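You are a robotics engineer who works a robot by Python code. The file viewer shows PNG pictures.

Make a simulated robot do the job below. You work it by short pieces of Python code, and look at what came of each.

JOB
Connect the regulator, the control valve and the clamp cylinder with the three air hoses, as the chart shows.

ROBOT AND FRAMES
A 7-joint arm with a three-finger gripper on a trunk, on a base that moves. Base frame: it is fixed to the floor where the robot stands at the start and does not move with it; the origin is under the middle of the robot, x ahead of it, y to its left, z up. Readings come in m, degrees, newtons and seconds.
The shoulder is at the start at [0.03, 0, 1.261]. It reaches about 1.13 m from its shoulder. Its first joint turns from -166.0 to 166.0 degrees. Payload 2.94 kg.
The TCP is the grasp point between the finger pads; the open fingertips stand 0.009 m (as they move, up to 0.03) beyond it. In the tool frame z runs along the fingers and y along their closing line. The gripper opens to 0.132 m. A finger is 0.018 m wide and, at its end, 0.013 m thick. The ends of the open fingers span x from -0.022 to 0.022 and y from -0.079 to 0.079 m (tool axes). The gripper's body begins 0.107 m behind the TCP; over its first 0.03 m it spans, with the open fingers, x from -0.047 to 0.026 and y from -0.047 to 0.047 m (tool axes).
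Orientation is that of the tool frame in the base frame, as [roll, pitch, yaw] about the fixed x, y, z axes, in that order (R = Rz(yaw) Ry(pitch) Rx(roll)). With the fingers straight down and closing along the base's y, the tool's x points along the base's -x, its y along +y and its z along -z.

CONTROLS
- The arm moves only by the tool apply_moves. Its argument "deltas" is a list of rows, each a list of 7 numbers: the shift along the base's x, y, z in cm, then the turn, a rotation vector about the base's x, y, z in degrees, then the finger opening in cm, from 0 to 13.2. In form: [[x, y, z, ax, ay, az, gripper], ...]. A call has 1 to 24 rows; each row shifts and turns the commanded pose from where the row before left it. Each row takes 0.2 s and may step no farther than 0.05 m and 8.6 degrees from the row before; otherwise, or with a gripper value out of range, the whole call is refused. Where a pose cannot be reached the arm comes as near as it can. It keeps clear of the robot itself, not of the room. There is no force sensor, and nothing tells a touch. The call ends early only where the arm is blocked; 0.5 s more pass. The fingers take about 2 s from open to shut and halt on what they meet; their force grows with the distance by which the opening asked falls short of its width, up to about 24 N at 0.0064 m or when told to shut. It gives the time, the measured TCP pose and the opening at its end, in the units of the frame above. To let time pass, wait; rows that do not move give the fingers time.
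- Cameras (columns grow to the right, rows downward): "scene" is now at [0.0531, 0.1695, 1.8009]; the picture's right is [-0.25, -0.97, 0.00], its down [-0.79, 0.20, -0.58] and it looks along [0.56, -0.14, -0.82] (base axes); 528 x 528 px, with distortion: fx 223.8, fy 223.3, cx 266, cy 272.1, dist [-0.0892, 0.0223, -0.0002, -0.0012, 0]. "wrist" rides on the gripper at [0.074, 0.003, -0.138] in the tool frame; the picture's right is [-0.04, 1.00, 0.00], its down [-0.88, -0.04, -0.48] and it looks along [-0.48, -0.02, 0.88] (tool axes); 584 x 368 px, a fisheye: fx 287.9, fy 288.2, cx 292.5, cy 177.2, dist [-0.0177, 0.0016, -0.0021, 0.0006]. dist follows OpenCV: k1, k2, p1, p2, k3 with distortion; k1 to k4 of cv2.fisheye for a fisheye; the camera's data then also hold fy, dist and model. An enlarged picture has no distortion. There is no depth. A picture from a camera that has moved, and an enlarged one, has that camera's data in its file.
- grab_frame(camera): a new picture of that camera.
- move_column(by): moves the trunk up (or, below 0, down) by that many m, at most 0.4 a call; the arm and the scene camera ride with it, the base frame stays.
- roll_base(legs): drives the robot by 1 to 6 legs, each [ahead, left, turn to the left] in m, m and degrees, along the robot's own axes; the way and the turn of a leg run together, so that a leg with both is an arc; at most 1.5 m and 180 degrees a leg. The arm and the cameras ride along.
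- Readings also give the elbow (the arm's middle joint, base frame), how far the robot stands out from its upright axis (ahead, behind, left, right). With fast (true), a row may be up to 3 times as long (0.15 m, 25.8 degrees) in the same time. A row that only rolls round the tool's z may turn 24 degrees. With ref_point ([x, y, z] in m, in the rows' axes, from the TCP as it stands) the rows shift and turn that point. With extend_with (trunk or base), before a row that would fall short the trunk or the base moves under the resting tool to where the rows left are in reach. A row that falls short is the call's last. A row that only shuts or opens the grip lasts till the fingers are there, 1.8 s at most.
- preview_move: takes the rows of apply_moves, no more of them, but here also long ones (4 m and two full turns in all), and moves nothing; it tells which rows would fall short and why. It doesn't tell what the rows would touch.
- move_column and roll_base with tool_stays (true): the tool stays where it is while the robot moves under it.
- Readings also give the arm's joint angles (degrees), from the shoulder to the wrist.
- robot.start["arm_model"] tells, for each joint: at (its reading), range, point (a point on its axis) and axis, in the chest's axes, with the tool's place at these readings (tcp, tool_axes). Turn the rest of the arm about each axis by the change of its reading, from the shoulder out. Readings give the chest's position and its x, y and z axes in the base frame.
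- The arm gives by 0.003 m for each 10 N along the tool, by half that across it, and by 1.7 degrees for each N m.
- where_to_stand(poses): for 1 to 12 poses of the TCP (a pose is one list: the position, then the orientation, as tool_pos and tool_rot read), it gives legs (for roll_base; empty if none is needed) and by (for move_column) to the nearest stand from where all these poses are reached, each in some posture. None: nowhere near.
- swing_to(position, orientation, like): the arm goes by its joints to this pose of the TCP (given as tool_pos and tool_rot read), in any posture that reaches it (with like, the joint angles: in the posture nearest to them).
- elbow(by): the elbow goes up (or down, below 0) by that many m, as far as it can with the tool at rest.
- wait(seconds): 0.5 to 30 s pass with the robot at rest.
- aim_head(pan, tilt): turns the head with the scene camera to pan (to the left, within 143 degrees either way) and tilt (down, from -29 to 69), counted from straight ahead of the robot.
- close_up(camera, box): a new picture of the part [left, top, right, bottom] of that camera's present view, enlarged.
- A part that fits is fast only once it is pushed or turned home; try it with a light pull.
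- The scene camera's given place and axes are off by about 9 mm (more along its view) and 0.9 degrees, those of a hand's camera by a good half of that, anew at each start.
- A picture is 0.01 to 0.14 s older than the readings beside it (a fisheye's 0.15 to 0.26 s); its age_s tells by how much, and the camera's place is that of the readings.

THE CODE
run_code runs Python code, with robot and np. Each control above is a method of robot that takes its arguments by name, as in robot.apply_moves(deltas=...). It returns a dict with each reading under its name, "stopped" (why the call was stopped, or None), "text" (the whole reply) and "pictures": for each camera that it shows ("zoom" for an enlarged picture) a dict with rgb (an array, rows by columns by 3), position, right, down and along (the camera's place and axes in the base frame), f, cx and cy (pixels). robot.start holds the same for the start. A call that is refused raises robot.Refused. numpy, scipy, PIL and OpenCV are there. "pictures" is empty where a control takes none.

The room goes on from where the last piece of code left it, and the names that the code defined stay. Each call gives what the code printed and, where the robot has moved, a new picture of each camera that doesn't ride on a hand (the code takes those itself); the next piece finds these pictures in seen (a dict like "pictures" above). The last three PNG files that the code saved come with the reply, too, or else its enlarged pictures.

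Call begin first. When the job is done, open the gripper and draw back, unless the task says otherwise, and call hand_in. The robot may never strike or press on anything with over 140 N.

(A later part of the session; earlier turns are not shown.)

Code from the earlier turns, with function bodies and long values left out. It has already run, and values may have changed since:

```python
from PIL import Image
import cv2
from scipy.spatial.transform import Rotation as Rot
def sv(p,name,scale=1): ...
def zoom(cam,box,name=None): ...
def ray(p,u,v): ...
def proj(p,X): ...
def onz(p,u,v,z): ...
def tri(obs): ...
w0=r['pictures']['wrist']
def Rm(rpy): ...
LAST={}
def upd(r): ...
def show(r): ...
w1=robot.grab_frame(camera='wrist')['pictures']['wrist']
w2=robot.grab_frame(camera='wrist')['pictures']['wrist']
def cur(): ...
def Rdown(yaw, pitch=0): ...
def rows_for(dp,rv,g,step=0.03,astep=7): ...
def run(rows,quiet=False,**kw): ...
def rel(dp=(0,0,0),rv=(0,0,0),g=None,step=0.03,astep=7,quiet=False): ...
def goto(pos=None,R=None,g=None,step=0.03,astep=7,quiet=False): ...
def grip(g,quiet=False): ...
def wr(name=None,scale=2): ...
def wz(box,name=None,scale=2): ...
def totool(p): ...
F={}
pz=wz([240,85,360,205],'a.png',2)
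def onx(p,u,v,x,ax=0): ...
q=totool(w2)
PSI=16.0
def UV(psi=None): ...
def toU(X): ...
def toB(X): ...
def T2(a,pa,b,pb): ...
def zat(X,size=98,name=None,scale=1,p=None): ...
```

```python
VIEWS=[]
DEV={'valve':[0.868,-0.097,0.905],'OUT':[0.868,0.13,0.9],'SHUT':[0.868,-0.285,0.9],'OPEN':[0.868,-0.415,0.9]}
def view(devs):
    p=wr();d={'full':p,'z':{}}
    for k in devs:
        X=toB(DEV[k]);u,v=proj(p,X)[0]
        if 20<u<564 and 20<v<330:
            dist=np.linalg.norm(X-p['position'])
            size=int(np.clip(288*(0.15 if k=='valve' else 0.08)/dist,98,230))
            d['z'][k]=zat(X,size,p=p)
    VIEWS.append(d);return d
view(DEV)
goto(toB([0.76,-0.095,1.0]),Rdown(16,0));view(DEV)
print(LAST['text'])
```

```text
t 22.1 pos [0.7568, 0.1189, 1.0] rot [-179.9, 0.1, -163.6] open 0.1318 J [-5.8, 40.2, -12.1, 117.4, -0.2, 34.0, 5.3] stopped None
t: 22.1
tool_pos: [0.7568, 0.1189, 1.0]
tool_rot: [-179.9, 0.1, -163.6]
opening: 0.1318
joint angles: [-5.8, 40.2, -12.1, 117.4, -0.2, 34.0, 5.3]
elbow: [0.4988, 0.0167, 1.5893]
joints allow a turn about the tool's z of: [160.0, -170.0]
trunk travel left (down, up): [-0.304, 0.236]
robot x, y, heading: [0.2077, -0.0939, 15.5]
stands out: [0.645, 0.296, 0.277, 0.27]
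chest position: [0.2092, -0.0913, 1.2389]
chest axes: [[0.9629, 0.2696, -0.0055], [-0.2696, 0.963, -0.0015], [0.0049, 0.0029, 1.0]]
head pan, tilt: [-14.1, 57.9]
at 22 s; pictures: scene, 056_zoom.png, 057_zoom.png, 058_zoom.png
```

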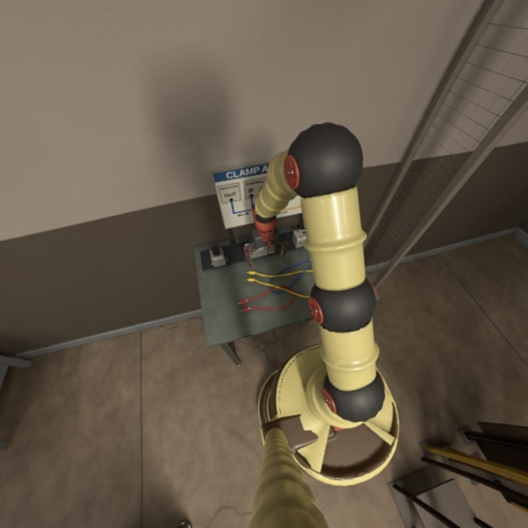

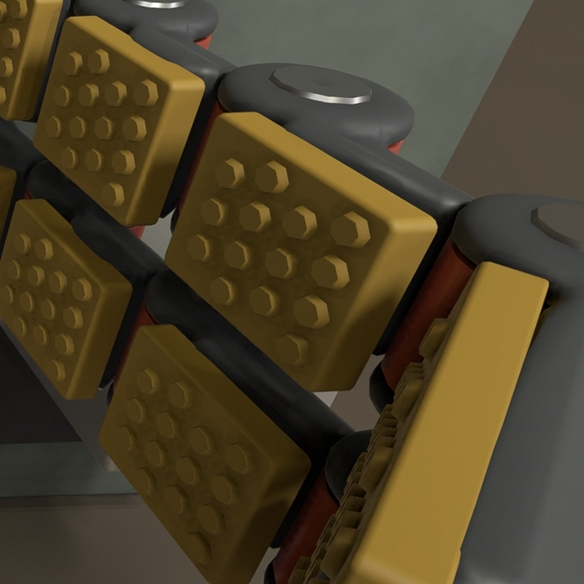

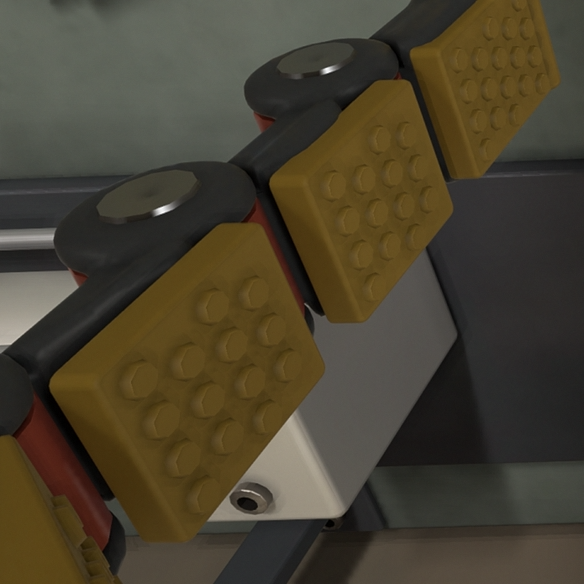

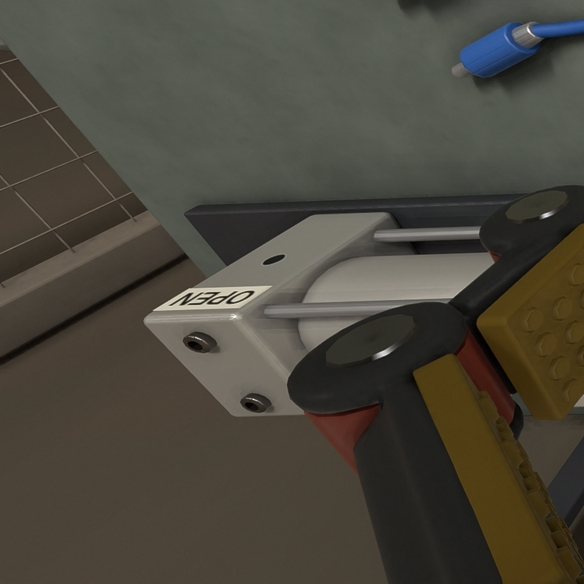

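```python
plan=[([0.83,-0.095,1.0],16,0,['valve']),
([0.82,-0.05,1.01],-30,0,['valve']),
([0.82,-0.14,1.01],62,0,['valve']),
([0.72,-0.095,0.93],16,8,['valve']),
([0.74,0.03,0.98],16,0,['valve','OUT']),
([0.76,0.13,0.95],16,5,['OUT']),
([0.82,0.13,1.02],16,0,['OUT']),
([0.80,0.08,1.02],55,0,['OUT']),
([0.74,-0.2,1.0],16,0,['valve','SHUT']),
([0.76,-0.29,0.95],16,0,['SHUT']),
([0.82,-0.35,1.01],16,0,['SHUT','OPEN']),
([0.76,-0.41,0.95],16,0,['OPEN']),
([0.78,-0.30,1.01],-25,0,['SHUT','OPEN']),
([0.74,-0.35,1.0],16,0,['SHUT','OPEN'])]
for pos,yaw,pit,devs in plan:
    # rise first when the target is higher, so that the fingers pass over nothing
    p0=toU(cur()[0])
    if pos[2]>p0[2]+0.02: goto(toB([p0[0],p0[1],pos[2]]),quiet=True)
    r=goto(toB(pos),Rdown(yaw,pit))
    if r['stopped']: break
    robot.wait(seconds=0.5);view(devs)
def sheet(ims,name,cols=5,sz=290):
    rows=(len(ims)+cols-1)//cols
    S=np.zeros((rows*sz,cols*sz,3),np.uint8)
    for i,im in enumerate(ims):
        S[(i//cols)*sz:(i//cols+1)*sz,(i%cols)*sz:(i%cols+1)*sz]=cv2.resize(im,(sz,sz),interpolation=cv2.INTER_AREA)
    Image.fromarray(S).save(name)
sheet([z['rgb'] for d in VIEWS for z in d['z'].values()],'a.png',6,240)
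```

```text
t 23.2 pos [0.8239, 0.1376, 1.0001] rot [-179.7, -0.3, -164.2] open 0.1318 J [-5.1, 47.6, -13.1, 105.1, -0.3, 40.3, 5.2] stopped None
t 25.6 pos [0.8027, 0.1775, 1.009] rot [179.9, 0.3, 150.2] open 0.1318 J [-9.2, 46.1, -11.3, 105.4, 0.0, 39.2, 54.7] stopped None
t 29.7 pos [0.8248, 0.0926, 1.0111] rot [-179.9, 0.0, -118.0] open 0.1318 J [-1.1, 43.6, -8.0, 105.1, 0.1, 38.9, -45.2] stopped None
t 32.2 pos [0.7178, 0.1081, 0.9288] rot [179.6, 7.9, -164.1] open 0.1318 J [-6.3, 38.3, 1.4, 122.2, -2.4, 9.9, 8.4] stopped None
t 35.2 pos [0.7025, 0.233, 0.9831] rot [-179.9, 0.1, -164.1] open 0.1318 J [-18.6, 38.8, -1.9, 111.5, -0.2, 31.1, 18.5] stopped None
t 37.0 pos [0.6932, 0.3352, 0.949] rot [-179.8, 5.2, -164.1] open 0.1318 J [-27.8, 44.6, -0.8, 104.2, -5.6, 27.2, 32.4] stopped None
t 39.7 pos [0.7532, 0.3511, 1.0219] rot [179.7, -0.2, -164.0] open 0.1318 J [-24.3, 46.9, -5.0, 91.6, 0.5, 46.2, 23.5] stopped None
t 41.9 pos [0.7473, 0.2982, 1.0195] rot [-180.0, 0.0, -124.9] open 0.1318 J [-21.1, 42.1, -2.3, 97.7, 0.0, 42.1, -18.4] stopped None
t 45.1 pos [0.7651, 0.0128, 0.9987] rot [-179.6, -0.2, -163.9] open 0.1318 J [5.1, 32.0, 5.0, 111.6, -0.6, 31.4, -5.0] stopped None
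t 47.5 pos [0.813, -0.0699, 0.9497] rot [179.9, 0.1, -164.2] open 0.1318 J [14.1, 39.2, 6.2, 104.5, 0.2, 29.7, -14.4] stopped None
t 51.0 pos [0.8829, -0.1119, 1.0107] rot [179.7, 0.1, -163.7] open 0.1318 J [18.1, 41.6, 2.1, 93.4, 0.5, 42.6, -19.0] stopped None
t 52.9 pos [0.845, -0.1842, 0.9496] rot [-179.8, 0.3, -164.3] open 0.1318 J [24.7, 42.2, 6.2, 97.5, 0.0, 33.6, -24.8] stopped None
t 56.2 pos [0.8332, -0.0722, 1.0101] rot [179.9, -0.1, 154.9] open 0.1318 J [14.5, 34.9, 6.3, 100.7, 0.2, 38.0, 26.0] stopped None
t 58.9 pos [0.8089, -0.1321, 0.999] rot [-179.7, -0.1, -163.6] open 0.1318 J [20.1, 32.8, 8.5, 103.6, -0.5, 34.8, -20.4] stopped None
at 59 s; pictures: scene, a.png
```

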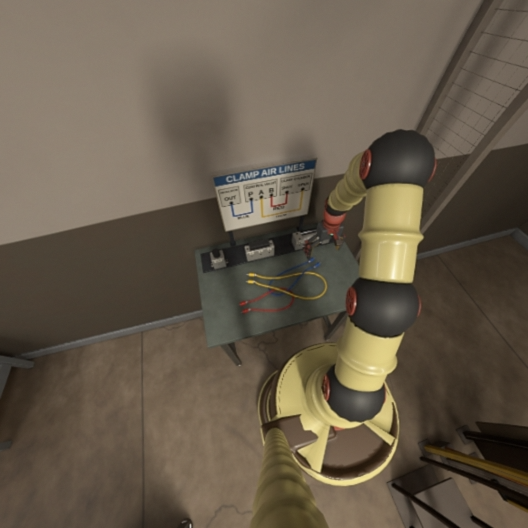

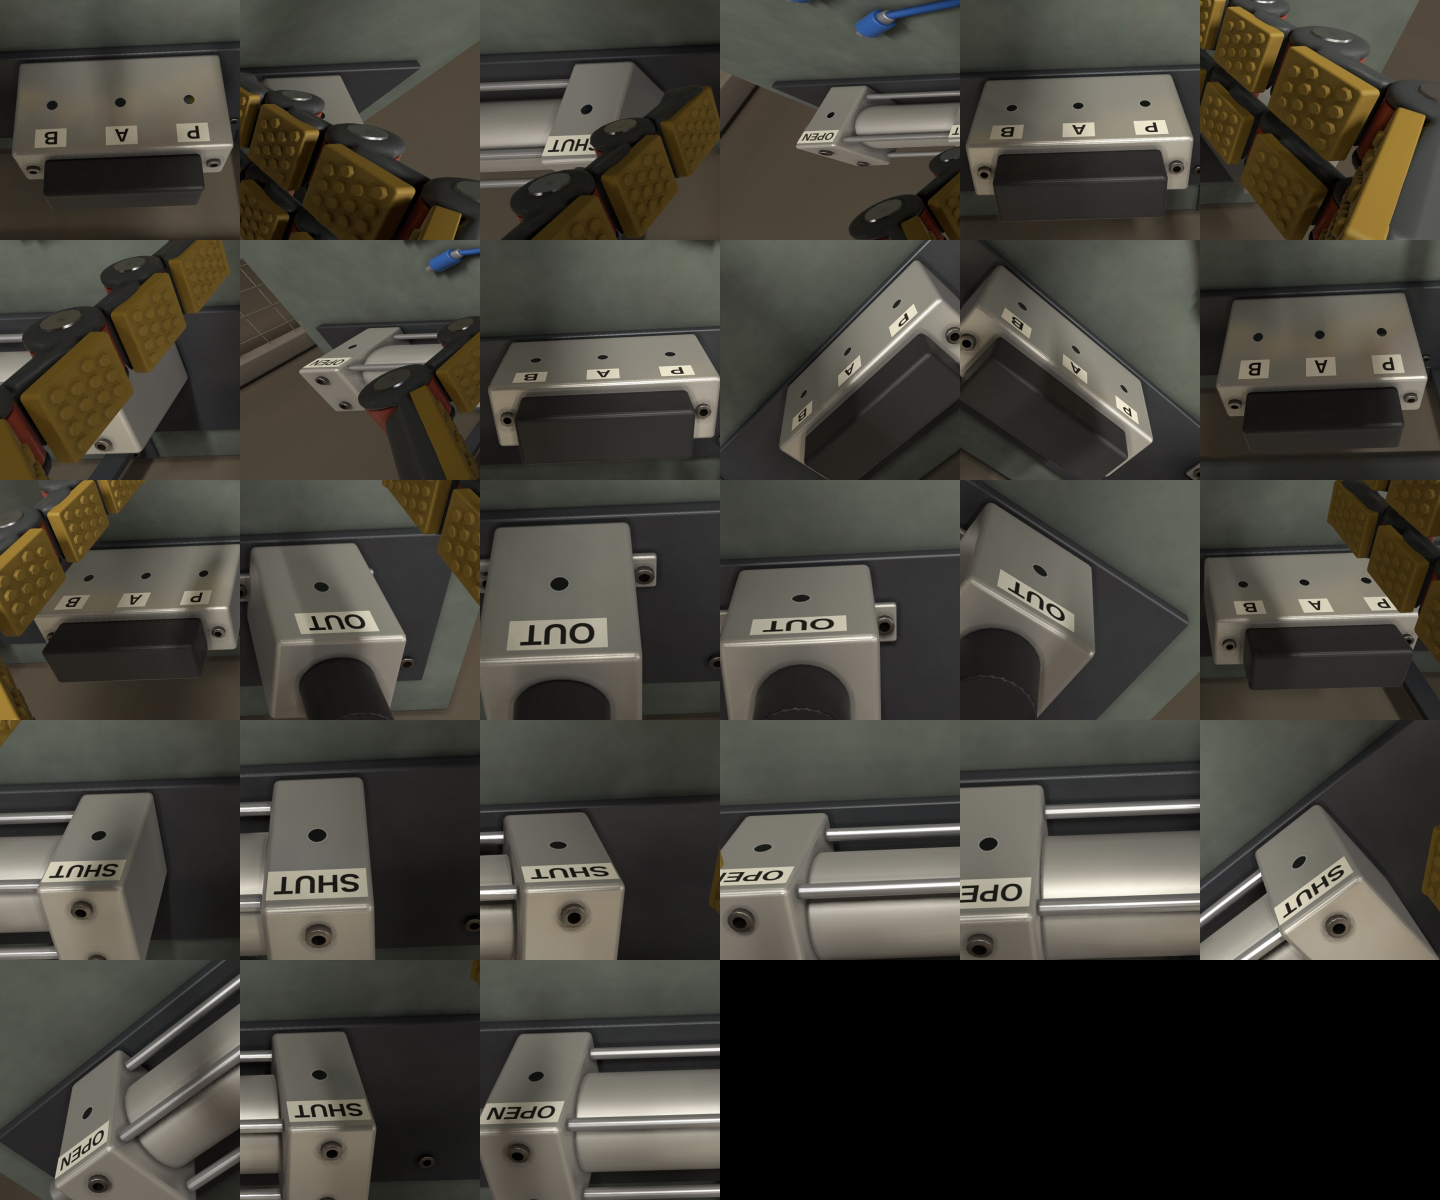

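```python
ZL=[(i,k,z) for i,d in enumerate(VIEWS) for k,z in d['z'].items()]
man={0:{'B':(52,105),'A':(120,102)},2:{'SHUT':(586,109)},3:{'OPEN':(830,115)},4:{'B':(1012,108),'A':(1078,105),'P':(1145,103)},7:{'OPEN':(352,347)},
8:{'B':(536,360),'A':(602,357),'P':(670,354)},9:{'B':(803,394),'A':(847,351),'P':(896,303)},10:{'B':(1022,306),'A':(1076,349),'P':(1124,388)},11:{'B':(1258,337),'A':(1319,334),'P':(1381,332)},
12:{'B':(89,578),'A':(146,576),'P':(203,573)},13:{'OUT':(321,587)},14:{'OUT':(559,583)},15:{'OUT':(801,598)},16:{'OUT':(1040,570)},17:{'B':(1243,584),'A':(1304,582)},
18:{'SHUT':(98,835)},19:{'SHUT':(317,835)},20:{'SHUT':(558,845)},21:{'OPEN':(763,848)},22:{'OPEN':(988,844)},23:{'SHUT':(1299,862)},24:{'OPEN':(87,1113)},25:{'SHUT':(319,1075)},26:{'OPEN':(536,1076)}}
def blob(im,u,v,rad=35):
    g=cv2.GaussianBlur(cv2.cvtColor(im,cv2.COLOR_RGB2GRAY).astype(np.float32),(0,0),0.7)
    u0,v0=max(0,int(u-rad)),max(0,int(v-rad))
    c=g[v0:int(v+rad),u0:int(u+rad)]
    iu,iv=int(round(u))-u0,int(round(v))-v0
    lo=c[iv-2:iv+3,iu-2:iu+3].min();hi=np.median(c)
    n,lab=cv2.connectedComponents((c<(lo+hi)/2).astype(np.uint8))
    sub=lab[iv-2:iv+3,iu-2:iu+3];l=np.bincount(sub[sub>0]).argmax()
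    ys,xs=np.nonzero(lab==l)
    ev=np.linalg.eigvalsh(np.cov(xs,ys))
    return xs.mean()+u0,ys.mean()+v0,4*np.sqrt(ev)
OBS=[]
for j,d in man.items():
    i,k,z=ZL[j]
    for n,(a,b) in d.items():
        u,v,ax=blob(z['rgb'],((a%240)+.5)*584/240-.5,((b%240)+.5)*584/240-.5)
        OBS.append((i,n,z,u,v,ax))
names=['OUT','P','A','B','SHUT','OPEN']
X0={}
for n in names:
    X,e=tri([(z,u,v) for i,m,z,u,v,ax in OBS if m==n]);X0[n]=X;print(n,toU(X),e)
from scipy.optimize import least_squares
def corr(p,c):
    q=dict(p);M=np.stack([p['right'],p['down'],p['along']],1)
    M=Rot.from_matrix(M).as_matrix()
    q['position']=np.array(p['position'])+M@c[:3]
    M2=M@Rot.from_rotvec(c[3:6]).as_matrix()
    q['right'],q['down'],q['along']=M2.T
    return q
def res(x):
    o=[]
    for i,n,z,u,v,ax in OBS:
        X=x[6+3*names.index(n):][:3];q=corr(z,x[:6])
        o+=list((proj(q,X)[0]-[u,v])/z['f']*((X-q['position'])@q['along'])*1000)
    return np.array(o+list(x[:3]/0.005*.3)+list(x[3:6]/0.01*.3))
s=least_squares(res,np.concatenate([np.zeros(6)]+[X0[n] for n in names]),x_scale=0.001)
print(s.x[:3]*1000,np.degrees(s.x[3:6]),'rms',np.sqrt(np.mean(s.fun**2)))
cov=np.linalg.inv(s.jac.T@s.jac)*np.mean(s.fun**2);print(np.sqrt(np.diag(cov))[:12]*1000)
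for j,n in enumerate(names): print(n,toU(s.x[6+3*j:9+3*j]))
for (i,n,z,u,v,ax),e in zip(OBS,s.fun[:-6].reshape(-1,2)): print(i,n,e.round(2),end='; ')
```

```text
OUT [0.8679 0.1139 0.8961] [0.0041, 0.0009, 0.0009, 0.0046]
P [ 0.8707 -0.05    0.8948] [0.0017, 0.0021, 0.0038, 0.003, 0.0021, 0.0025]
A [ 0.8709 -0.0961  0.8942] [0.0048, 0.0019, 0.0015, 0.0031, 0.0036, 0.0026, 0.0032, 0.0051]
B [ 0.8712 -0.1427  0.8942] [0.0049, 0.0019, 0.0013, 0.0031, 0.0039, 0.0026, 0.0031, 0.0054]
SHUT [ 0.8702 -0.3002  0.8976] [0.0081, 0.0033, 0.001, 0.0013, 0.0057, 0.0013]
OPEN [ 0.8695 -0.4521  0.8992] [0.0082, 0.005, 0.0009, 0.0029, 0.0057, 0.0016]
[-1.3395  3.441  15.7232] [ 0.2446 -0.0555 -0.3002] rms 0.7318485646487128
[0.925  1.6459 0.8758 5.9062 2.9962 1.4299 0.9322 0.6341 1.6019 0.5887
 0.5024 1.2366]
OUT [0.874  0.113  0.8883]
P [ 0.8742 -0.0526  0.8897]
A [ 0.8744 -0.0976  0.8904]
B [ 0.8748 -0.1426  0.8905]
SHUT [ 0.8759 -0.3023  0.891 ]
OPEN [ 0.8761 -0.4514  0.8931]
0 B [0.31 0.04]; 0 A [ 0.52 -0.01]; 0 SHUT [ 0.2  -0.08]; 0 OPEN [-0.56  0.8 ]; 1 B [1.91 1.41]; 1 A [1.92 1.43]; 1 P [1.89 1.29]; 1 OPEN [1.34 0.77]; 2 B [-0.21 -0.45]; 2 A [-0.34 -0.48]; 2 P [-0.49 -0.52]; 3 B [0.6  0.11]; 3 A [ 0.58 -0.  ]; 3 P [ 0.58 -0.13]; 4 B [0.02 0.27]; 4 A [-0.1  0.2]; 4 P [-0.37  0.02]; 5 B [-0.31 -0.41]; 5 A [-0.31 -0.35]; 5 P [-0.29 -0.61]; 6 B [-1.47 -0.45]; 6 A [-1.53 -0.44]; 6 P [-1.41 -0.71]; 6 OUT [-1.45 -0.14]; 7 OUT [0.07 0.77]; 8 OUT [ 0.5  -0.13]; 9 OUT [1.03 0.13]; 10 B [-0.78 -0.81]; 10 A [-0.74 -0.74]; 10 SHUT [-0.32 -1.44]; 11 SHUT [-0.02  0.84]; 12 SHUT [-0.06  0.1 ]; 12 OPEN [-0.55 -0.66]; 13 OPEN [ 0.69 -0.56]; 14 SHUT [-0.04 -0.1 ]; 14 OPEN [-0.52  0.1 ]; 15 SHUT [0.18 0.6 ]; 15 OPEN [-0.47  0.38];
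at 59 s; pictures: none, as the robot has not moved
```

```python
CAL=s.x[:6].copy()
T=np.array([totool(d['full'])['position'] for d in VIEWS]);print(T.mean(0),T.std(0))
AX=[np.stack([totool(d['full'])[k] for k in('right','down','along')],1) for d in VIEWS]
Rs=Rot.from_matrix(np.array(AX));RC=Rs.mean();print((RC.inv()*Rs).as_rotvec(degrees=True).std(0),RC.as_matrix())
TC=T.mean(0)
def toolcam(p,c=None):
    q=dict(p);q['position']=TC;q['right'],q['down'],q['along']=RC.as_matrix().T
    return corr(q,CAL if c is None else c)
q=toolcam(F[1.6]);print(q['position'])
print(onx(q,618/2,218/2,0.022),onx(q,558/2,265/2,0.009))
print(onx(q,660/2,217/2,0.022),onx(q,518/2,266/2,0.009),onx(q,659/2,350/2,-0.022))
print(onx(q,839/2,238/2,0.022),onx(q,346/2,303/2,0.009),onx(q,819/2,380/2,-0.022))
# is the tool reading a better predictor than the camera data?
def viaT(z,w):
    q=dict(z);q['position']=(1-w)*np.array(z['position'])+w*(z['tp']+z['tR'].apply(TC))
    M=Rot.from_matrix(np.stack([z['right'],z['down'],z['along']],1));M2=z['tR']*RC
    M3=M*Rot.from_rotvec(w*(M.inv()*M2).as_rotvec());q['right'],q['down'],q['along']=M3.as_matrix().T;return q
O0=list(OBS)
for w in(0,.5,1):
    OBS=[(i,n,viaT(z,w),u,v,ax) for i,n,z,u,v,ax in O0]
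    s2=least_squares(res,s.x,x_scale=0.001);print(w,s2.x[:3]*1000,np.degrees(s2.x[3:6]),np.sqrt(np.mean(s2.fun**2)),toU(s2.x[6:].reshape(-1,3)).round(4).tolist())
OBS=O0
zf1=wz([400,110,470,180]);zf2=wz([400,155,470,225]);zf3=wz([130,140,200,210])
sheet([zf1['rgb'],zf2['rgb'],zf3['rgb']],'a.png',3,584)
```

```text
[ 0.0738  0.002  -0.1376] [0.001  0.0007 0.001 ]
[0.1099 0.0887 0.0884] [[-0.0432 -0.8784 -0.476 ]
 [ 0.9991 -0.038  -0.0206]
 [-0.     -0.4765  0.8792]]
[ 0.0634  0.0002 -0.1254]
[0.022  0.0073 0.032 ] [ 0.009  -0.0102  0.0308]
[0.022  0.0192 0.0322] [ 0.009  -0.0219  0.0315] [-0.022   0.0198  0.0352]
[0.022  0.0653 0.0122] [ 0.009  -0.0675  0.0101] [-0.022  0.066  0.013]
0 [-1.3395  3.441  15.7232] [ 0.2446 -0.0555 -0.3002] 0.7318485646484554 [[0.874, 0.113, 0.8883], [0.8742, -0.0526, 0.8897], [0.8744, -0.0976, 0.8904], [0.8748, -0.1426, 0.8905], [0.8759, -0.3023, 0.891], [0.8761, -0.4514, 0.8931]]
0.5 [-1.6751  3.1151 14.1392] [-0.0157  0.1496 -0.1915] 0.5070373806560904 [[0.8738, 0.1135, 0.891], [0.874, -0.052, 0.8919], [0.8741, -0.0969, 0.8924], [0.8746, -0.1419, 0.8924], [0.8764, -0.3016, 0.8921], [0.8773, -0.4516, 0.8931]]
1 [-2.009   2.7064 12.5559] [-0.2957  0.3553 -0.0842] 0.5368484802819452 [[0.8736, 0.114, 0.8937], [0.8738, -0.0515, 0.8943], [0.8739, -0.0963, 0.8945], [0.8743, -0.1412, 0.8944], [0.8769, -0.3009, 0.8931], [0.8785, -0.4517, 0.8932]]
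at 59 s; pictures: a.png
```

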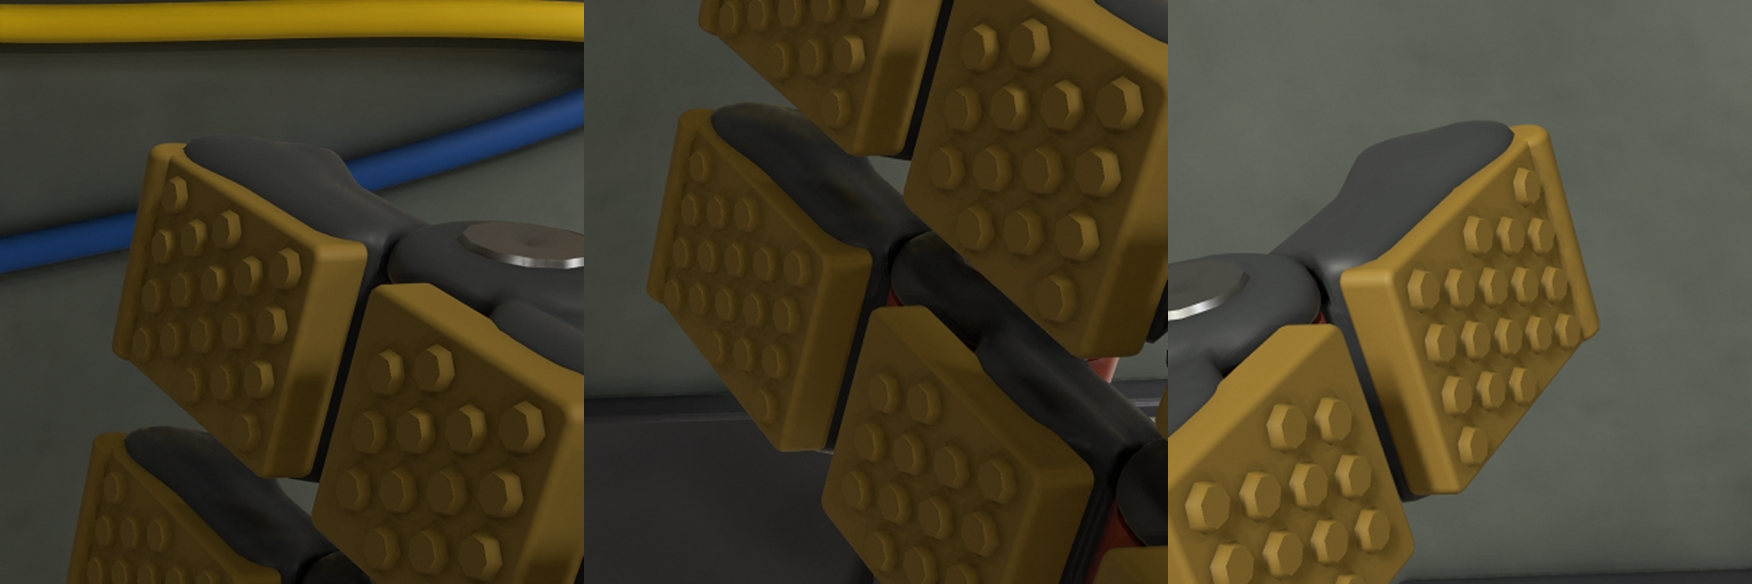

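```python
FC=[(zf1,151,146,[.022,.0659,.009]),(zf1,113,354,[.004,.0659,.009]),(zf2,96,111,[-.004,.0659,.009]),(zf2,62,291,[-.022,.0659,.009]),(zf3,380,127,[.009,-.0659,.009]),(zf3,432,330,[-.009,-.0659,.009])]
W=0.65
OB=[(i,n,viaT(z,W),u,v,ax) for i,n,z,u,v,ax in O0]
NV=len(VIEWS)
def shiftcam(q,e):
    q=dict(q);R=Rot.from_rotvec(e[3:]);q['position']=q['position']+e[:3]
    for k in('right','down','along'): q[k]=R.apply(q[k])
    return q
def res2(x):
    o=[];E=x[24:].reshape(-1,6)
    for i,n,z,u,v,ax in OB:
        X=x[6+3*names.index(n):][:3];q=shiftcam(corr(z,x[:6]),E[i])
        o+=list((proj(q,X)[0]-[u,v])/z['f']*((X-q['position'])@q['along'])/0.00008)
    for z,u,v,X in FC:
        q=toolcam(z,x[:6]);o+=list((proj(q,np.array(X))[0]-[u,v])/z['f']*0.15/0.0006)
    return np.array(o+list((E[:,:3]/0.0005).ravel())+list((E[:,3:]/np.radians(.06)).ravel()))
s3=least_squares(res2,np.concatenate([s.x,np.zeros(6*NV)]),x_scale=0.001)
CAL=s3.x[:6].copy();print(CAL[:3]*1000,np.degrees(CAL[3:]),np.sqrt(np.sum(s3.fun**2)/(len(s3.fun)-len(s3.x))))
print(np.sqrt(np.diag(np.linalg.inv(s3.jac.T@s3.jac)))[:24]*1000)
PORT={n:s3.x[6+3*j:9+3*j].copy() for j,n in enumerate(names)}
for n in names: print(n,toU(PORT[n]))
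print(s3.fun[2*len(OB):2*len(OB)+12]*.6)
def cam(p): return corr(viaT(p,W),CAL)
print('hole dia',[round(ax[1]/z['f']*((PORT[n]-cam(z)['position'])@cam(z)['along'])*1000,2) for i,n,z,u,v,ax in O0])
goto(toB([0.76,-0.36,0.95]),Rdown(-30))
p=wr('a.png')
```

```text
[-1.1648  3.151  13.8607] [-0.1521  0.2445 -0.1582] 0.7432420520865237
[0.3572 0.4336 0.4616 2.2    1.4381 0.9649 0.6898 0.4823 1.0202 0.375
 0.3242 0.6026 0.3696 0.3131 0.5894 0.3735 0.3097 0.5908 0.4113 0.3404
 0.6309 0.5796 0.4365 0.7564]
OUT [0.8743 0.1143 0.8913]
P [ 0.874  -0.0511  0.8934]
A [ 0.8744 -0.096   0.8934]
B [ 0.8749 -0.1409  0.8934]
SHUT [ 0.8769 -0.3008  0.8929]
OPEN [ 0.8784 -0.451   0.8929]
[ 0.1393  0.0565 -0.0615 -0.0921  0.1441  0.2099  0.0551  0.1593  0.416
  0.0286  0.6101 -0.0375]
hole dia [np.float64(7.04), np.float64(7.01), np.float64(7.73), np.float64(8.36), np.float64(7.03), np.float64(6.86), np.float64(6.97), np.float64(10.19), np.float64(7.06), np.float64(6.8), np.float64(7.09), np.float64(6.99), np.float64(6.84), np.float64(7.03), np.float64(7.03), np.float64(6.99), np.float64(6.94), np.float64(7.23), np.float64(7.04), np.float64(7.23), np.float64(8.27), np.float64(7.66), np.float64(7.4), np.float64(7.5), np.float64(7.14), np.float64(7.11), np.float64(7.05), np.float64(7.21), np.float64(7.39), np.float64(7.47), np.float64(7.03), np.float64(7.14), np.float64(7.39), np.float64(7.17), np.float64(7.09), np.float64(7.26), np.float64(7.15), np.float64(7.49)]
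t 61.4 pos [0.8292, -0.1364, 0.9512] rot [179.8, 0.0, 149.7] open 0.1318 J [20.6, 38.4, 10.4, 98.7, 0.3, 32.2, 25.3] stopped None
at 61 s; pictures: scene, a.png
```

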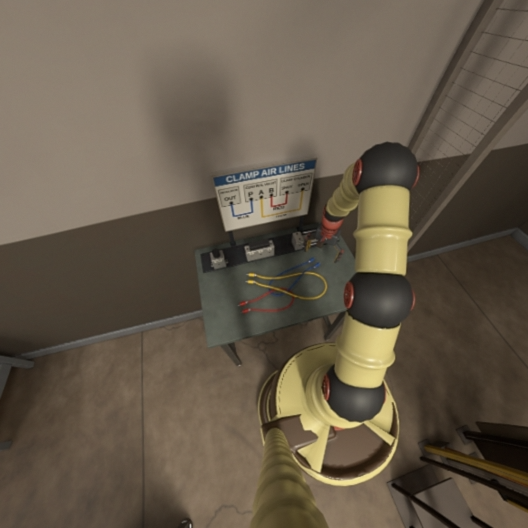

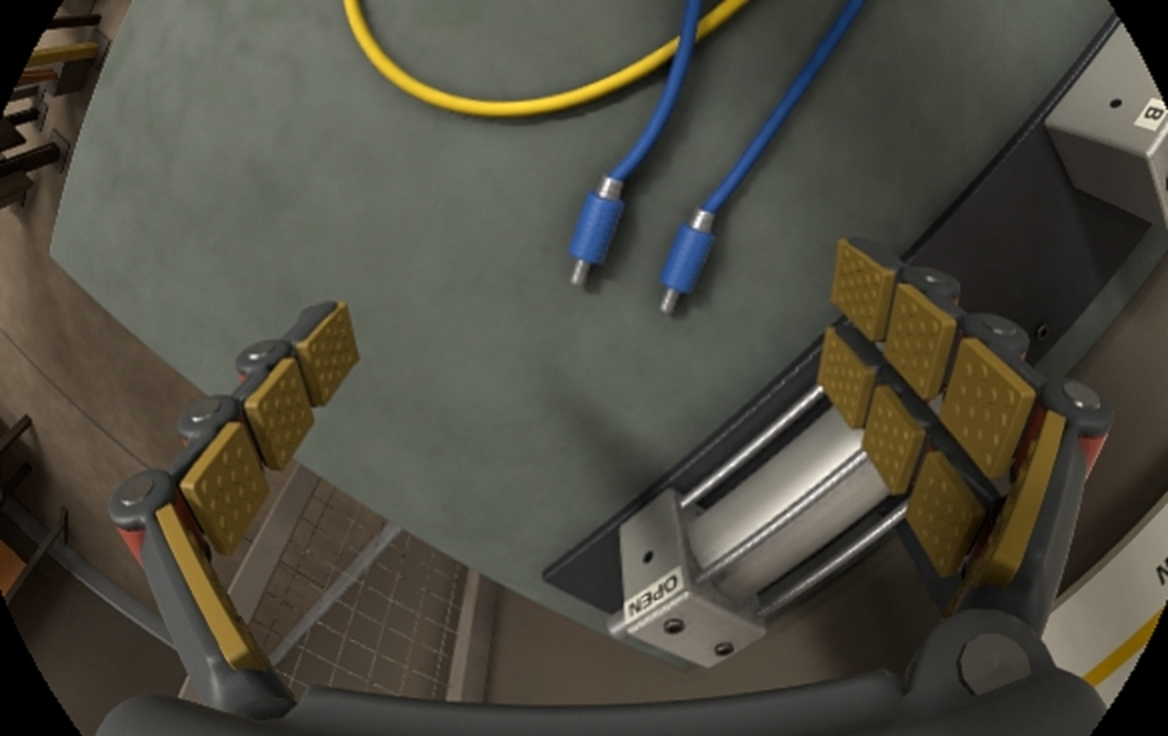

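```python
PSI=16.55
za=wz([260,72,358,170],'a.png',2)
Xb=onz(cam(p),298,114,0.857);print(Xb,toU(Xb))
goto(Xb+[0,0,0.075],Rdown(45))
zb=zat(Xb,110,'b.png',2)
```

```text
[ 0.83   -0.1333  0.857 ] [ 0.7576 -0.3642  0.857 ]
t 64.0 pos [0.8301, -0.1326, 0.9326] rot [179.8, -0.3, -134.8] open 0.1318 J [20.2, 40.1, 12.3, 96.8, 0.0, 30.7, -49.8] stopped None
at 64 s; pictures: scene, a.png, b.png
```

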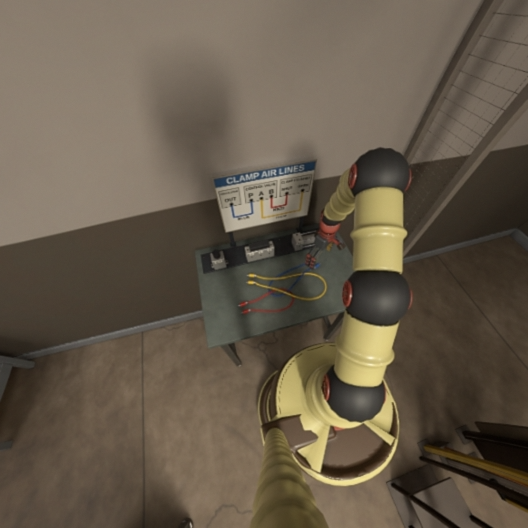

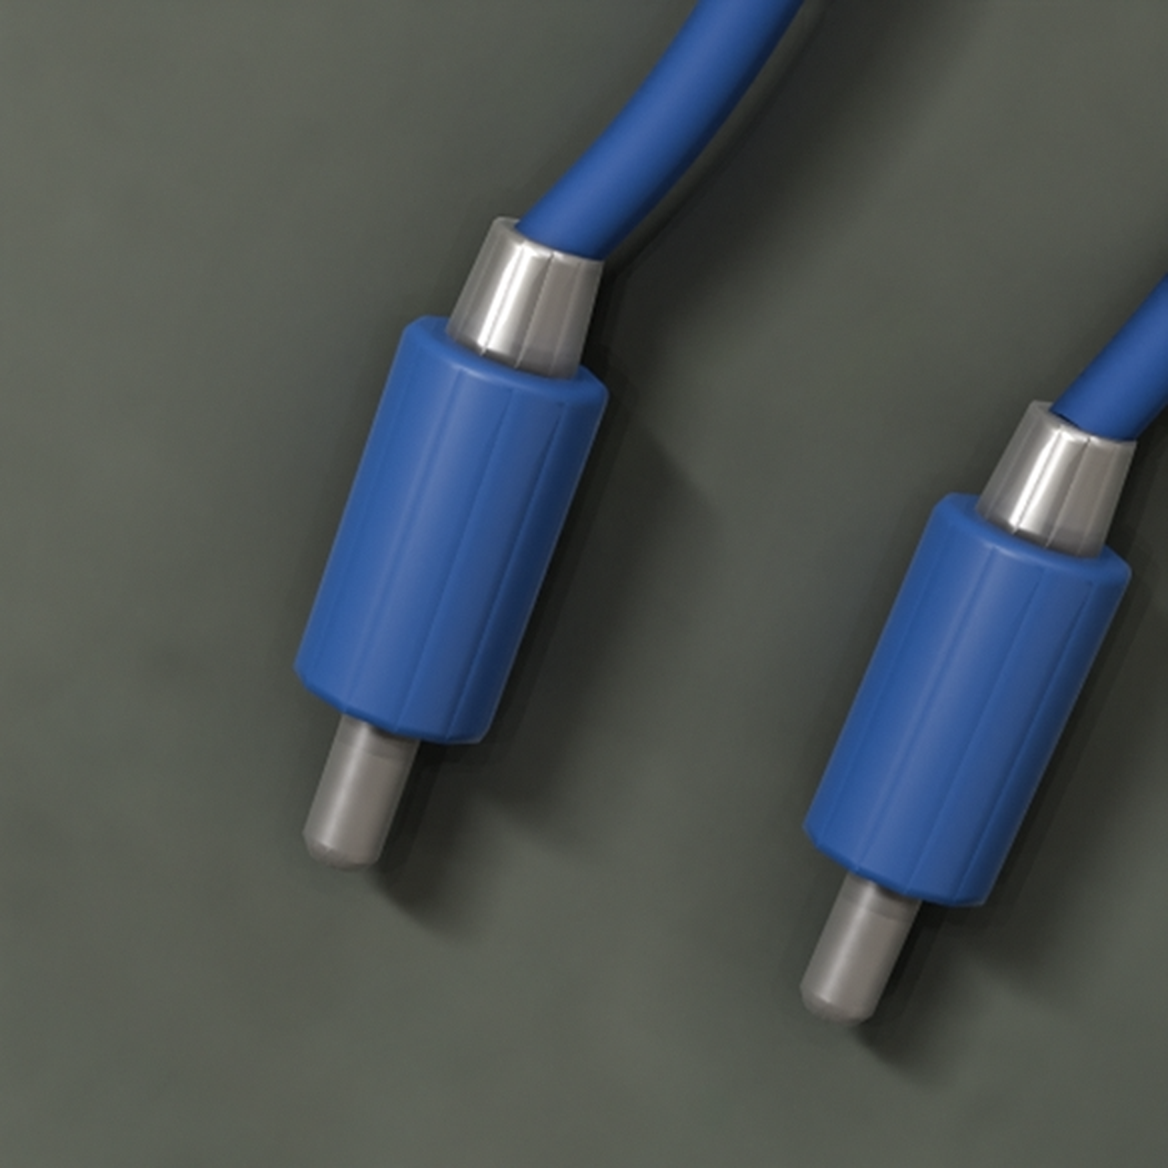

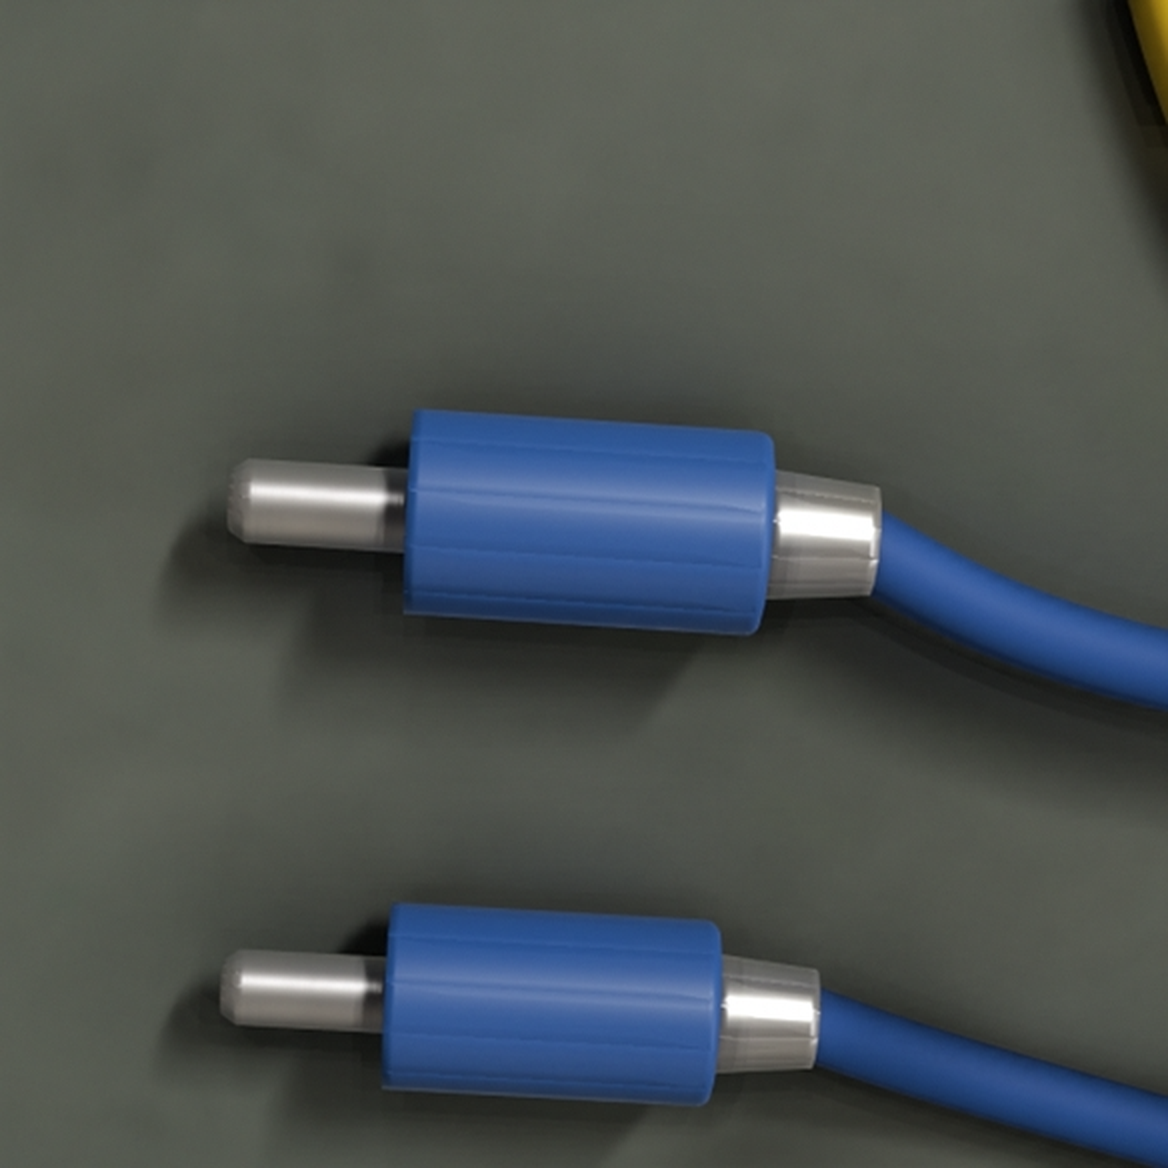

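```python
ca,cb=cam(za),cam(zb)
pts={}
for k,a,b in [('tip',(336,858),(229,500)),('sf',(389,706),(410,512)),('sr',(505,357),(765,534)),('cr',(551,238),(876,541)),('tip2',(832,1013),(222,986)),('sf2',(895,865),(388,995)),('cr2',(1085,422),(816,1018))]:
    X,U,e=T2(ca,a,cb,b);pts[k]=X;print(k,X,U,e)
for a,b in [('tip','sf'),('sf','sr'),('sr','cr'),('tip','cr')]: print(a,b,np.linalg.norm(pts[a]-pts[b]))
d=(pts['sf']-cb['position'])@cb['along'];print('dia',205/2/zb['f']*d,84/2/zb['f']*d,128/2/zb['f']*d,110/2/zb['f']*d, 'hose',80/2/zb['f']*d)
print(np.degrees(np.arctan2(*(pts['tip']-pts['cr'])[1::-1])))
```

```text
tip [ 0.8461 -0.1531  0.857 ] [ 0.7675 -0.3878  0.857 ] [0.0001, 0.0001]
sf [ 0.8377 -0.1432  0.8586] [ 0.7622 -0.3759  0.8586] [0.0001, 0.0001]
sr [ 0.8214 -0.1233  0.8582] [ 0.7522 -0.3522  0.8582] [0.0001, 0.0001]
cr [ 0.8165 -0.1167  0.8569] [ 0.7495 -0.3444  0.8569] [0.0001, 0.0001]
tip2 [ 0.877  -0.1283  0.8567] [ 0.8041 -0.3728  0.8567] [0.0, 0.0]
sf2 [ 0.8683 -0.1185  0.8577] [ 0.7986 -0.3609  0.8577] [0.0001, 0.0001]
cr2 [ 0.8472 -0.0919  0.8565] [ 0.7859 -0.3294  0.8565] [0.0, 0.0]
tip sf 0.013104327146986068
sf sr 0.0257265787339901
sr cr 0.008315711339315876
tip cr 0.04693147686448577
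dia 0.014704886534207628 0.006025416921333857 0.009181587689651593 0.007890426920794337 hose 0.005738492306032245
-50.92243611102898
at 64 s; pictures: none, as the robot has not moved
```

```python
ZT=0.850
def rect(p,z=0.854,ur=(0.45,0.95),vr=(-0.6,0.3),ppm=1400):
    us=np.arange(ur[1],ur[0],-1/ppm);vs=np.arange(vr[1],vr[0],-1/ppm)
    Vv,Uu=np.meshgrid(vs,us)
    X=toB(np.stack([Uu.ravel(),Vv.ravel(),np.full(Uu.size,z)],1))
    c=X-np.array(p['position']);c=np.stack([c@p['right'],c@p['down'],c@p['along']],1)
    x,y=c[:,0]/c[:,2],c[:,1]/c[:,2];r2=x*x+y*y
    if p.get('model')=='fisheye':
        r=np.sqrt(r2)+1e-9;th=np.arctan(r);k=p['dist'];td=th*(1+k[0]*th**2+k[1]*th**4+k[2]*th**6+k[3]*th**8);x,y=x*td/r,y*td/r
    elif p.get('model')=='radial':
        k=p['dist'];f=1+k[0]*r2+k[1]*r2**2;x,y=x*f,y*f
    mx=(x*p['f']+p['cx']);my=(y*p.get('fy',p['f'])+p['cy']);mx[c[:,2]<0]=-10
    im=cv2.remap(p['rgb'],mx.reshape(Uu.shape).astype(np.float32),my.reshape(Uu.shape).astype(np.float32),cv2.INTER_CUBIC)
    ov=im.copy()
    for u in np.arange(np.ceil(ur[0]*10)/10,ur[1],0.1):
        yy=int((ur[1]-u)*ppm);cv2.line(ov,(0,yy),(im.shape[1],yy),(255,255,255),1);cv2.putText(im,'%.1f'%u,(2,yy-3),0,0.5,(255,255,255),1)
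    for v in np.arange(np.ceil(vr[0]*10)/10,vr[1],0.1):
        xx=int((vr[1]-v)*ppm);cv2.line(ov,(xx,0),(xx,im.shape[0]),(255,255,255),1);cv2.putText(im,'%.1f'%v,(xx+2,14),0,0.5,(255,255,255),1)
    return cv2.addWeighted(im,0.75,ov,0.25,0)
def overview(name='a.png',pos=(0.73,-0.16,1.17)):
    p0=toU(cur()[0])
    if p0[2]<1.0: goto(toB([min(p0[0],0.82),p0[1],1.02]),quiet=True)
    goto(toB(pos),Rdown(PSI),g=13.2,step=0.04,astep=8,quiet=True)
    p=wr();Image.fromarray(rect(cam(p))).save(name);return p
p=overview(pos=(0.60,-0.16,1.15))
p=overview('b.png',pos=(0.78,-0.16,1.17))
```

```text
at 70 s; pictures: scene, a.png, b.png
```

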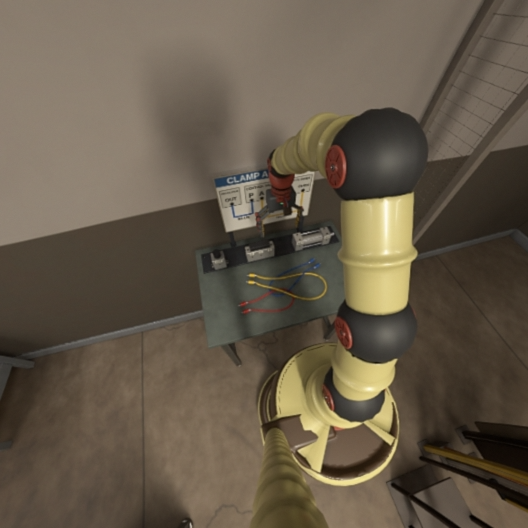

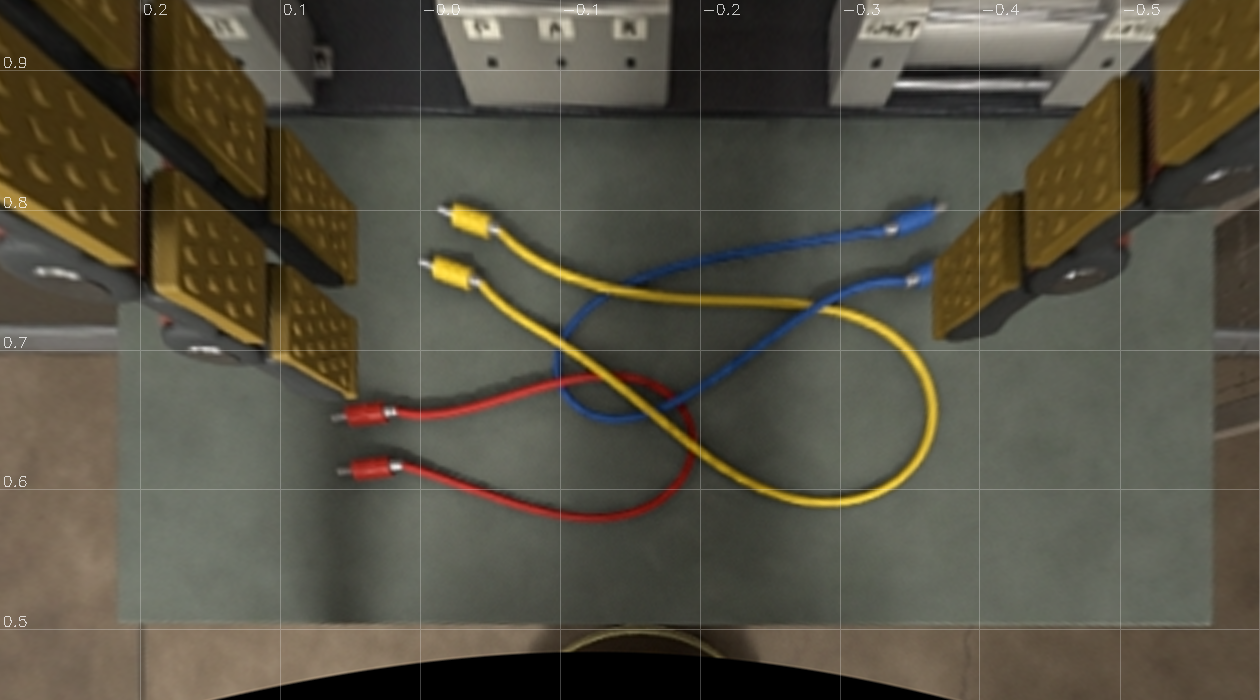

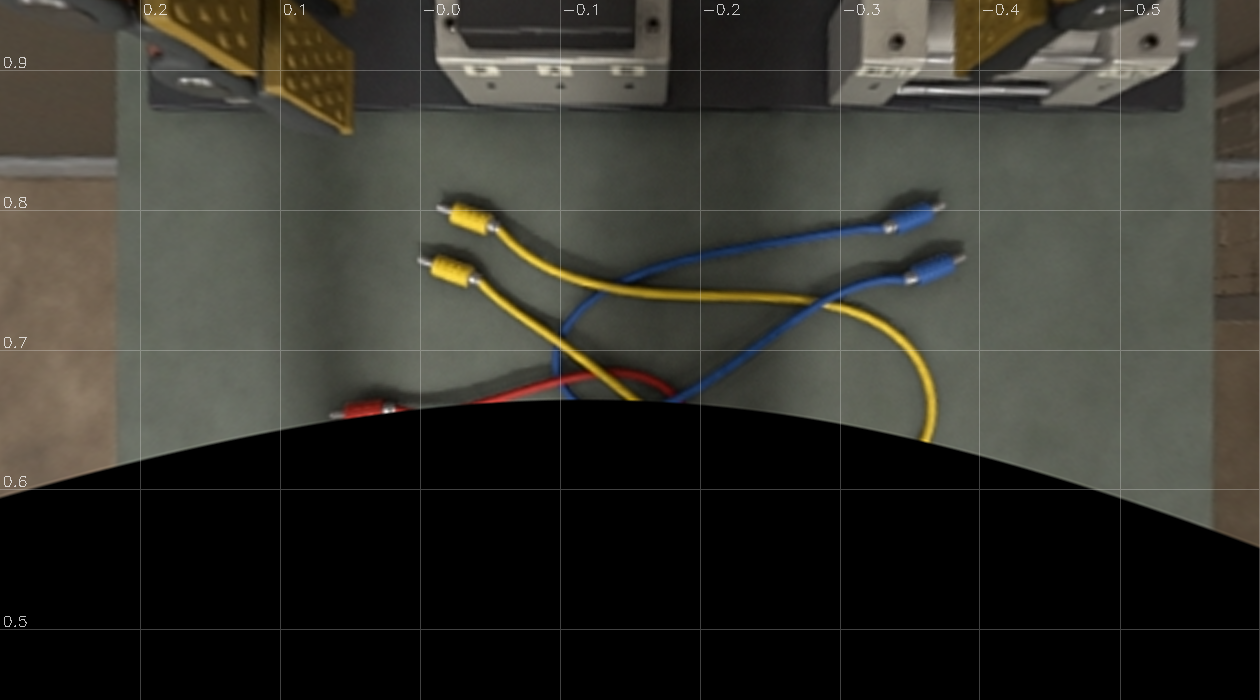

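```python
RS,LS=0.0074,0.026
def frame(a):
    a=a/np.linalg.norm(a);b=np.cross([0,0,1.],a) if abs(a[2])<.9 else np.cross([1.,0,0],a);b/=np.linalg.norm(b);return a,b,np.cross(a,b)
def ring(c,a,r,n=48):
    a,b,d=frame(a);t=np.linspace(0,2*np.pi,n,endpoint=False);return c+r*(np.outer(np.cos(t),b)+np.outer(np.sin(t),d))
def hull(p,c,a,prof):
    P=np.vstack([ring(c+a*s_,a,r_) for s_,r_ in prof]);return cv2.convexHull(proj(p,P).astype(np.float32)).reshape(-1,2)
SLV=[(0,RS-.0003),(-.0004,RS),(-LS+.001,RS),(-LS,RS-.001)];PIN=[(0,.003),(.0115,.003),(.0124,.0025),(.013,.0016)];COL=[(-LS,.0047),(-LS-.008,.004)]
def cmask(im,col):
    h=cv2.cvtColor(cv2.GaussianBlur(im,(0,0),0.8),cv2.COLOR_RGB2HSV).astype(int);H,S,V=h[...,0],h[...,1],h[...,2]
    if col=='b': m=(H>95)&(H<125)&(S>85)&(V>30)
    if col=='y': m=(H>17)&(H<32)&(S>120)&(V>70)
    if col=='r': m=((H<8)|(H>170))&(S>115)&(V>45)
    return cv2.morphologyEx(m.astype(np.uint8),cv2.MORPH_CLOSE,np.ones((3,3),np.uint8))
def sd(H,pts): return np.array([cv2.pointPolygonTest(H.reshape(-1,1,2),(float(a),float(b)),True) for a,b in pts])
def draw(p,c,a,im=None,sc=2,extra=[]):
    im=cv2.resize(p['rgb'],None,fx=sc,fy=sc,interpolation=cv2.INTER_CUBIC) if im is None else im
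    for prof in(SLV,PIN,COL):
        H=hull(p,c,a,prof);cv2.polylines(im,[np.round(((H+.5)*sc-.5)*16).astype(np.int32)],True,(0,255,0),1,cv2.LINE_AA,4)
    for P in extra:
        cv2.polylines(im,[np.round(((proj(p,P)+.5)*sc-.5)*16).astype(np.int32)],True,(255,0,255),1,cv2.LINE_AA,4)
    return im
def hd(y,pit=0): return np.array([np.cos(np.radians(y))*np.cos(np.radians(pit)),np.sin(np.radians(y))*np.cos(np.radians(pit)),np.sin(np.radians(pit))])
def findplug(Xc,yaw,col,name='a.png',z=0.857):
    zz=zat(Xc,110,p=cam(wr()));p=cam(zz);m=cmask(p['rgb'],col)
    dist=np.linalg.norm(Xc-p['position']);k=int(p['f']*0.008/dist)|1
    m2=cv2.morphologyEx(m,cv2.MORPH_OPEN,cv2.getStructuringElement(cv2.MORPH_ELLIPSE,(k,k)))
    n,lab,st,ce=cv2.connectedComponentsWithStats(m2);uv=proj(p,Xc)[0]
    j=1+np.argmin(np.linalg.norm(ce[1:]-uv,axis=1))
    n2,lab2=cv2.connectedComponents(m);mm=(lab2==lab2[int(ce[j][1]),int(ce[j][0])])&(cv2.dilate((lab==j).astype(np.uint8),np.ones((k//2,k//2),np.uint8))>0)
    C=max(cv2.findContours(mm.astype(np.uint8),cv2.RETR_EXTERNAL,cv2.CHAIN_APPROX_NONE)[0],key=len).reshape(-1,2)[::3]
    c0=onz(p,*ce[j],z)
    def f(x):
        a=hd(x[2]);return sd(hull(p,np.array([c0[0]+x[0]/1000,c0[1]+x[1]/1000,z])+a*LS/2,a,SLV),C)-.5
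    best=min((least_squares(f,[1e-3,1e-3,yaw+d],loss='soft_l1',f_scale=1,jac=lambda x:np.stack([(f(x+e)-f(x-e))/0.1 for e in np.eye(3)*.05],1)) for d in(0,-25,25)),key=lambda s:s.cost)
    x=best.x;a=hd(x[2]);sf=np.array([c0[0]+x[0]/1000,c0[1]+x[1]/1000,z])+a*LS/2
    if name: Image.fromarray(draw(p,sf,a,sc=1)).save(name)
    print('sleeve front',sf,toU(sf),'yaw',round(x[2],1),'rms',np.median(np.abs(best.fun)).round(2))
    return sf,x[2]
def turn_to(pos,yaw,g=None,step=0.03,quiet=False,dyaw=None):
    p,R0=cur();y0=np.degrees(np.arctan2(*(-R0.as_matrix()[:2,0])[::-1]))
    d=(yaw-y0+180)%360-180 if dyaw is None else dyaw
    if abs(d)<170: return goto(pos,Rdown(y0+d),g=g,step=step,quiet=quiet)
    goto((p+np.array(pos))/2,Rdown(y0+d/2),g=g,step=step,quiet=True);return goto(pos,Rdown(y0+d),step=step,quiet=quiet)
Xc=toB([0.757,-0.023,0.857])
turn_to(Xc+[0,0,0.09],88,g=4.5)
sf,yw=findplug(Xc,88,'y')
```

```text
t 73.8 pos [0.7303, 0.1953, 0.949] rot [179.8, -0.1, -91.9] open 0.0443 J [-13.8, 34.2, 17.8, 98.7, 0.1, 29.3, -58.8] stopped None
sleeve front [0.7308 0.2067 0.857 ] [ 0.7594 -0.01    0.857 ] yaw 86.7 rms 1.37
at 74 s; pictures: scene, a.png
```

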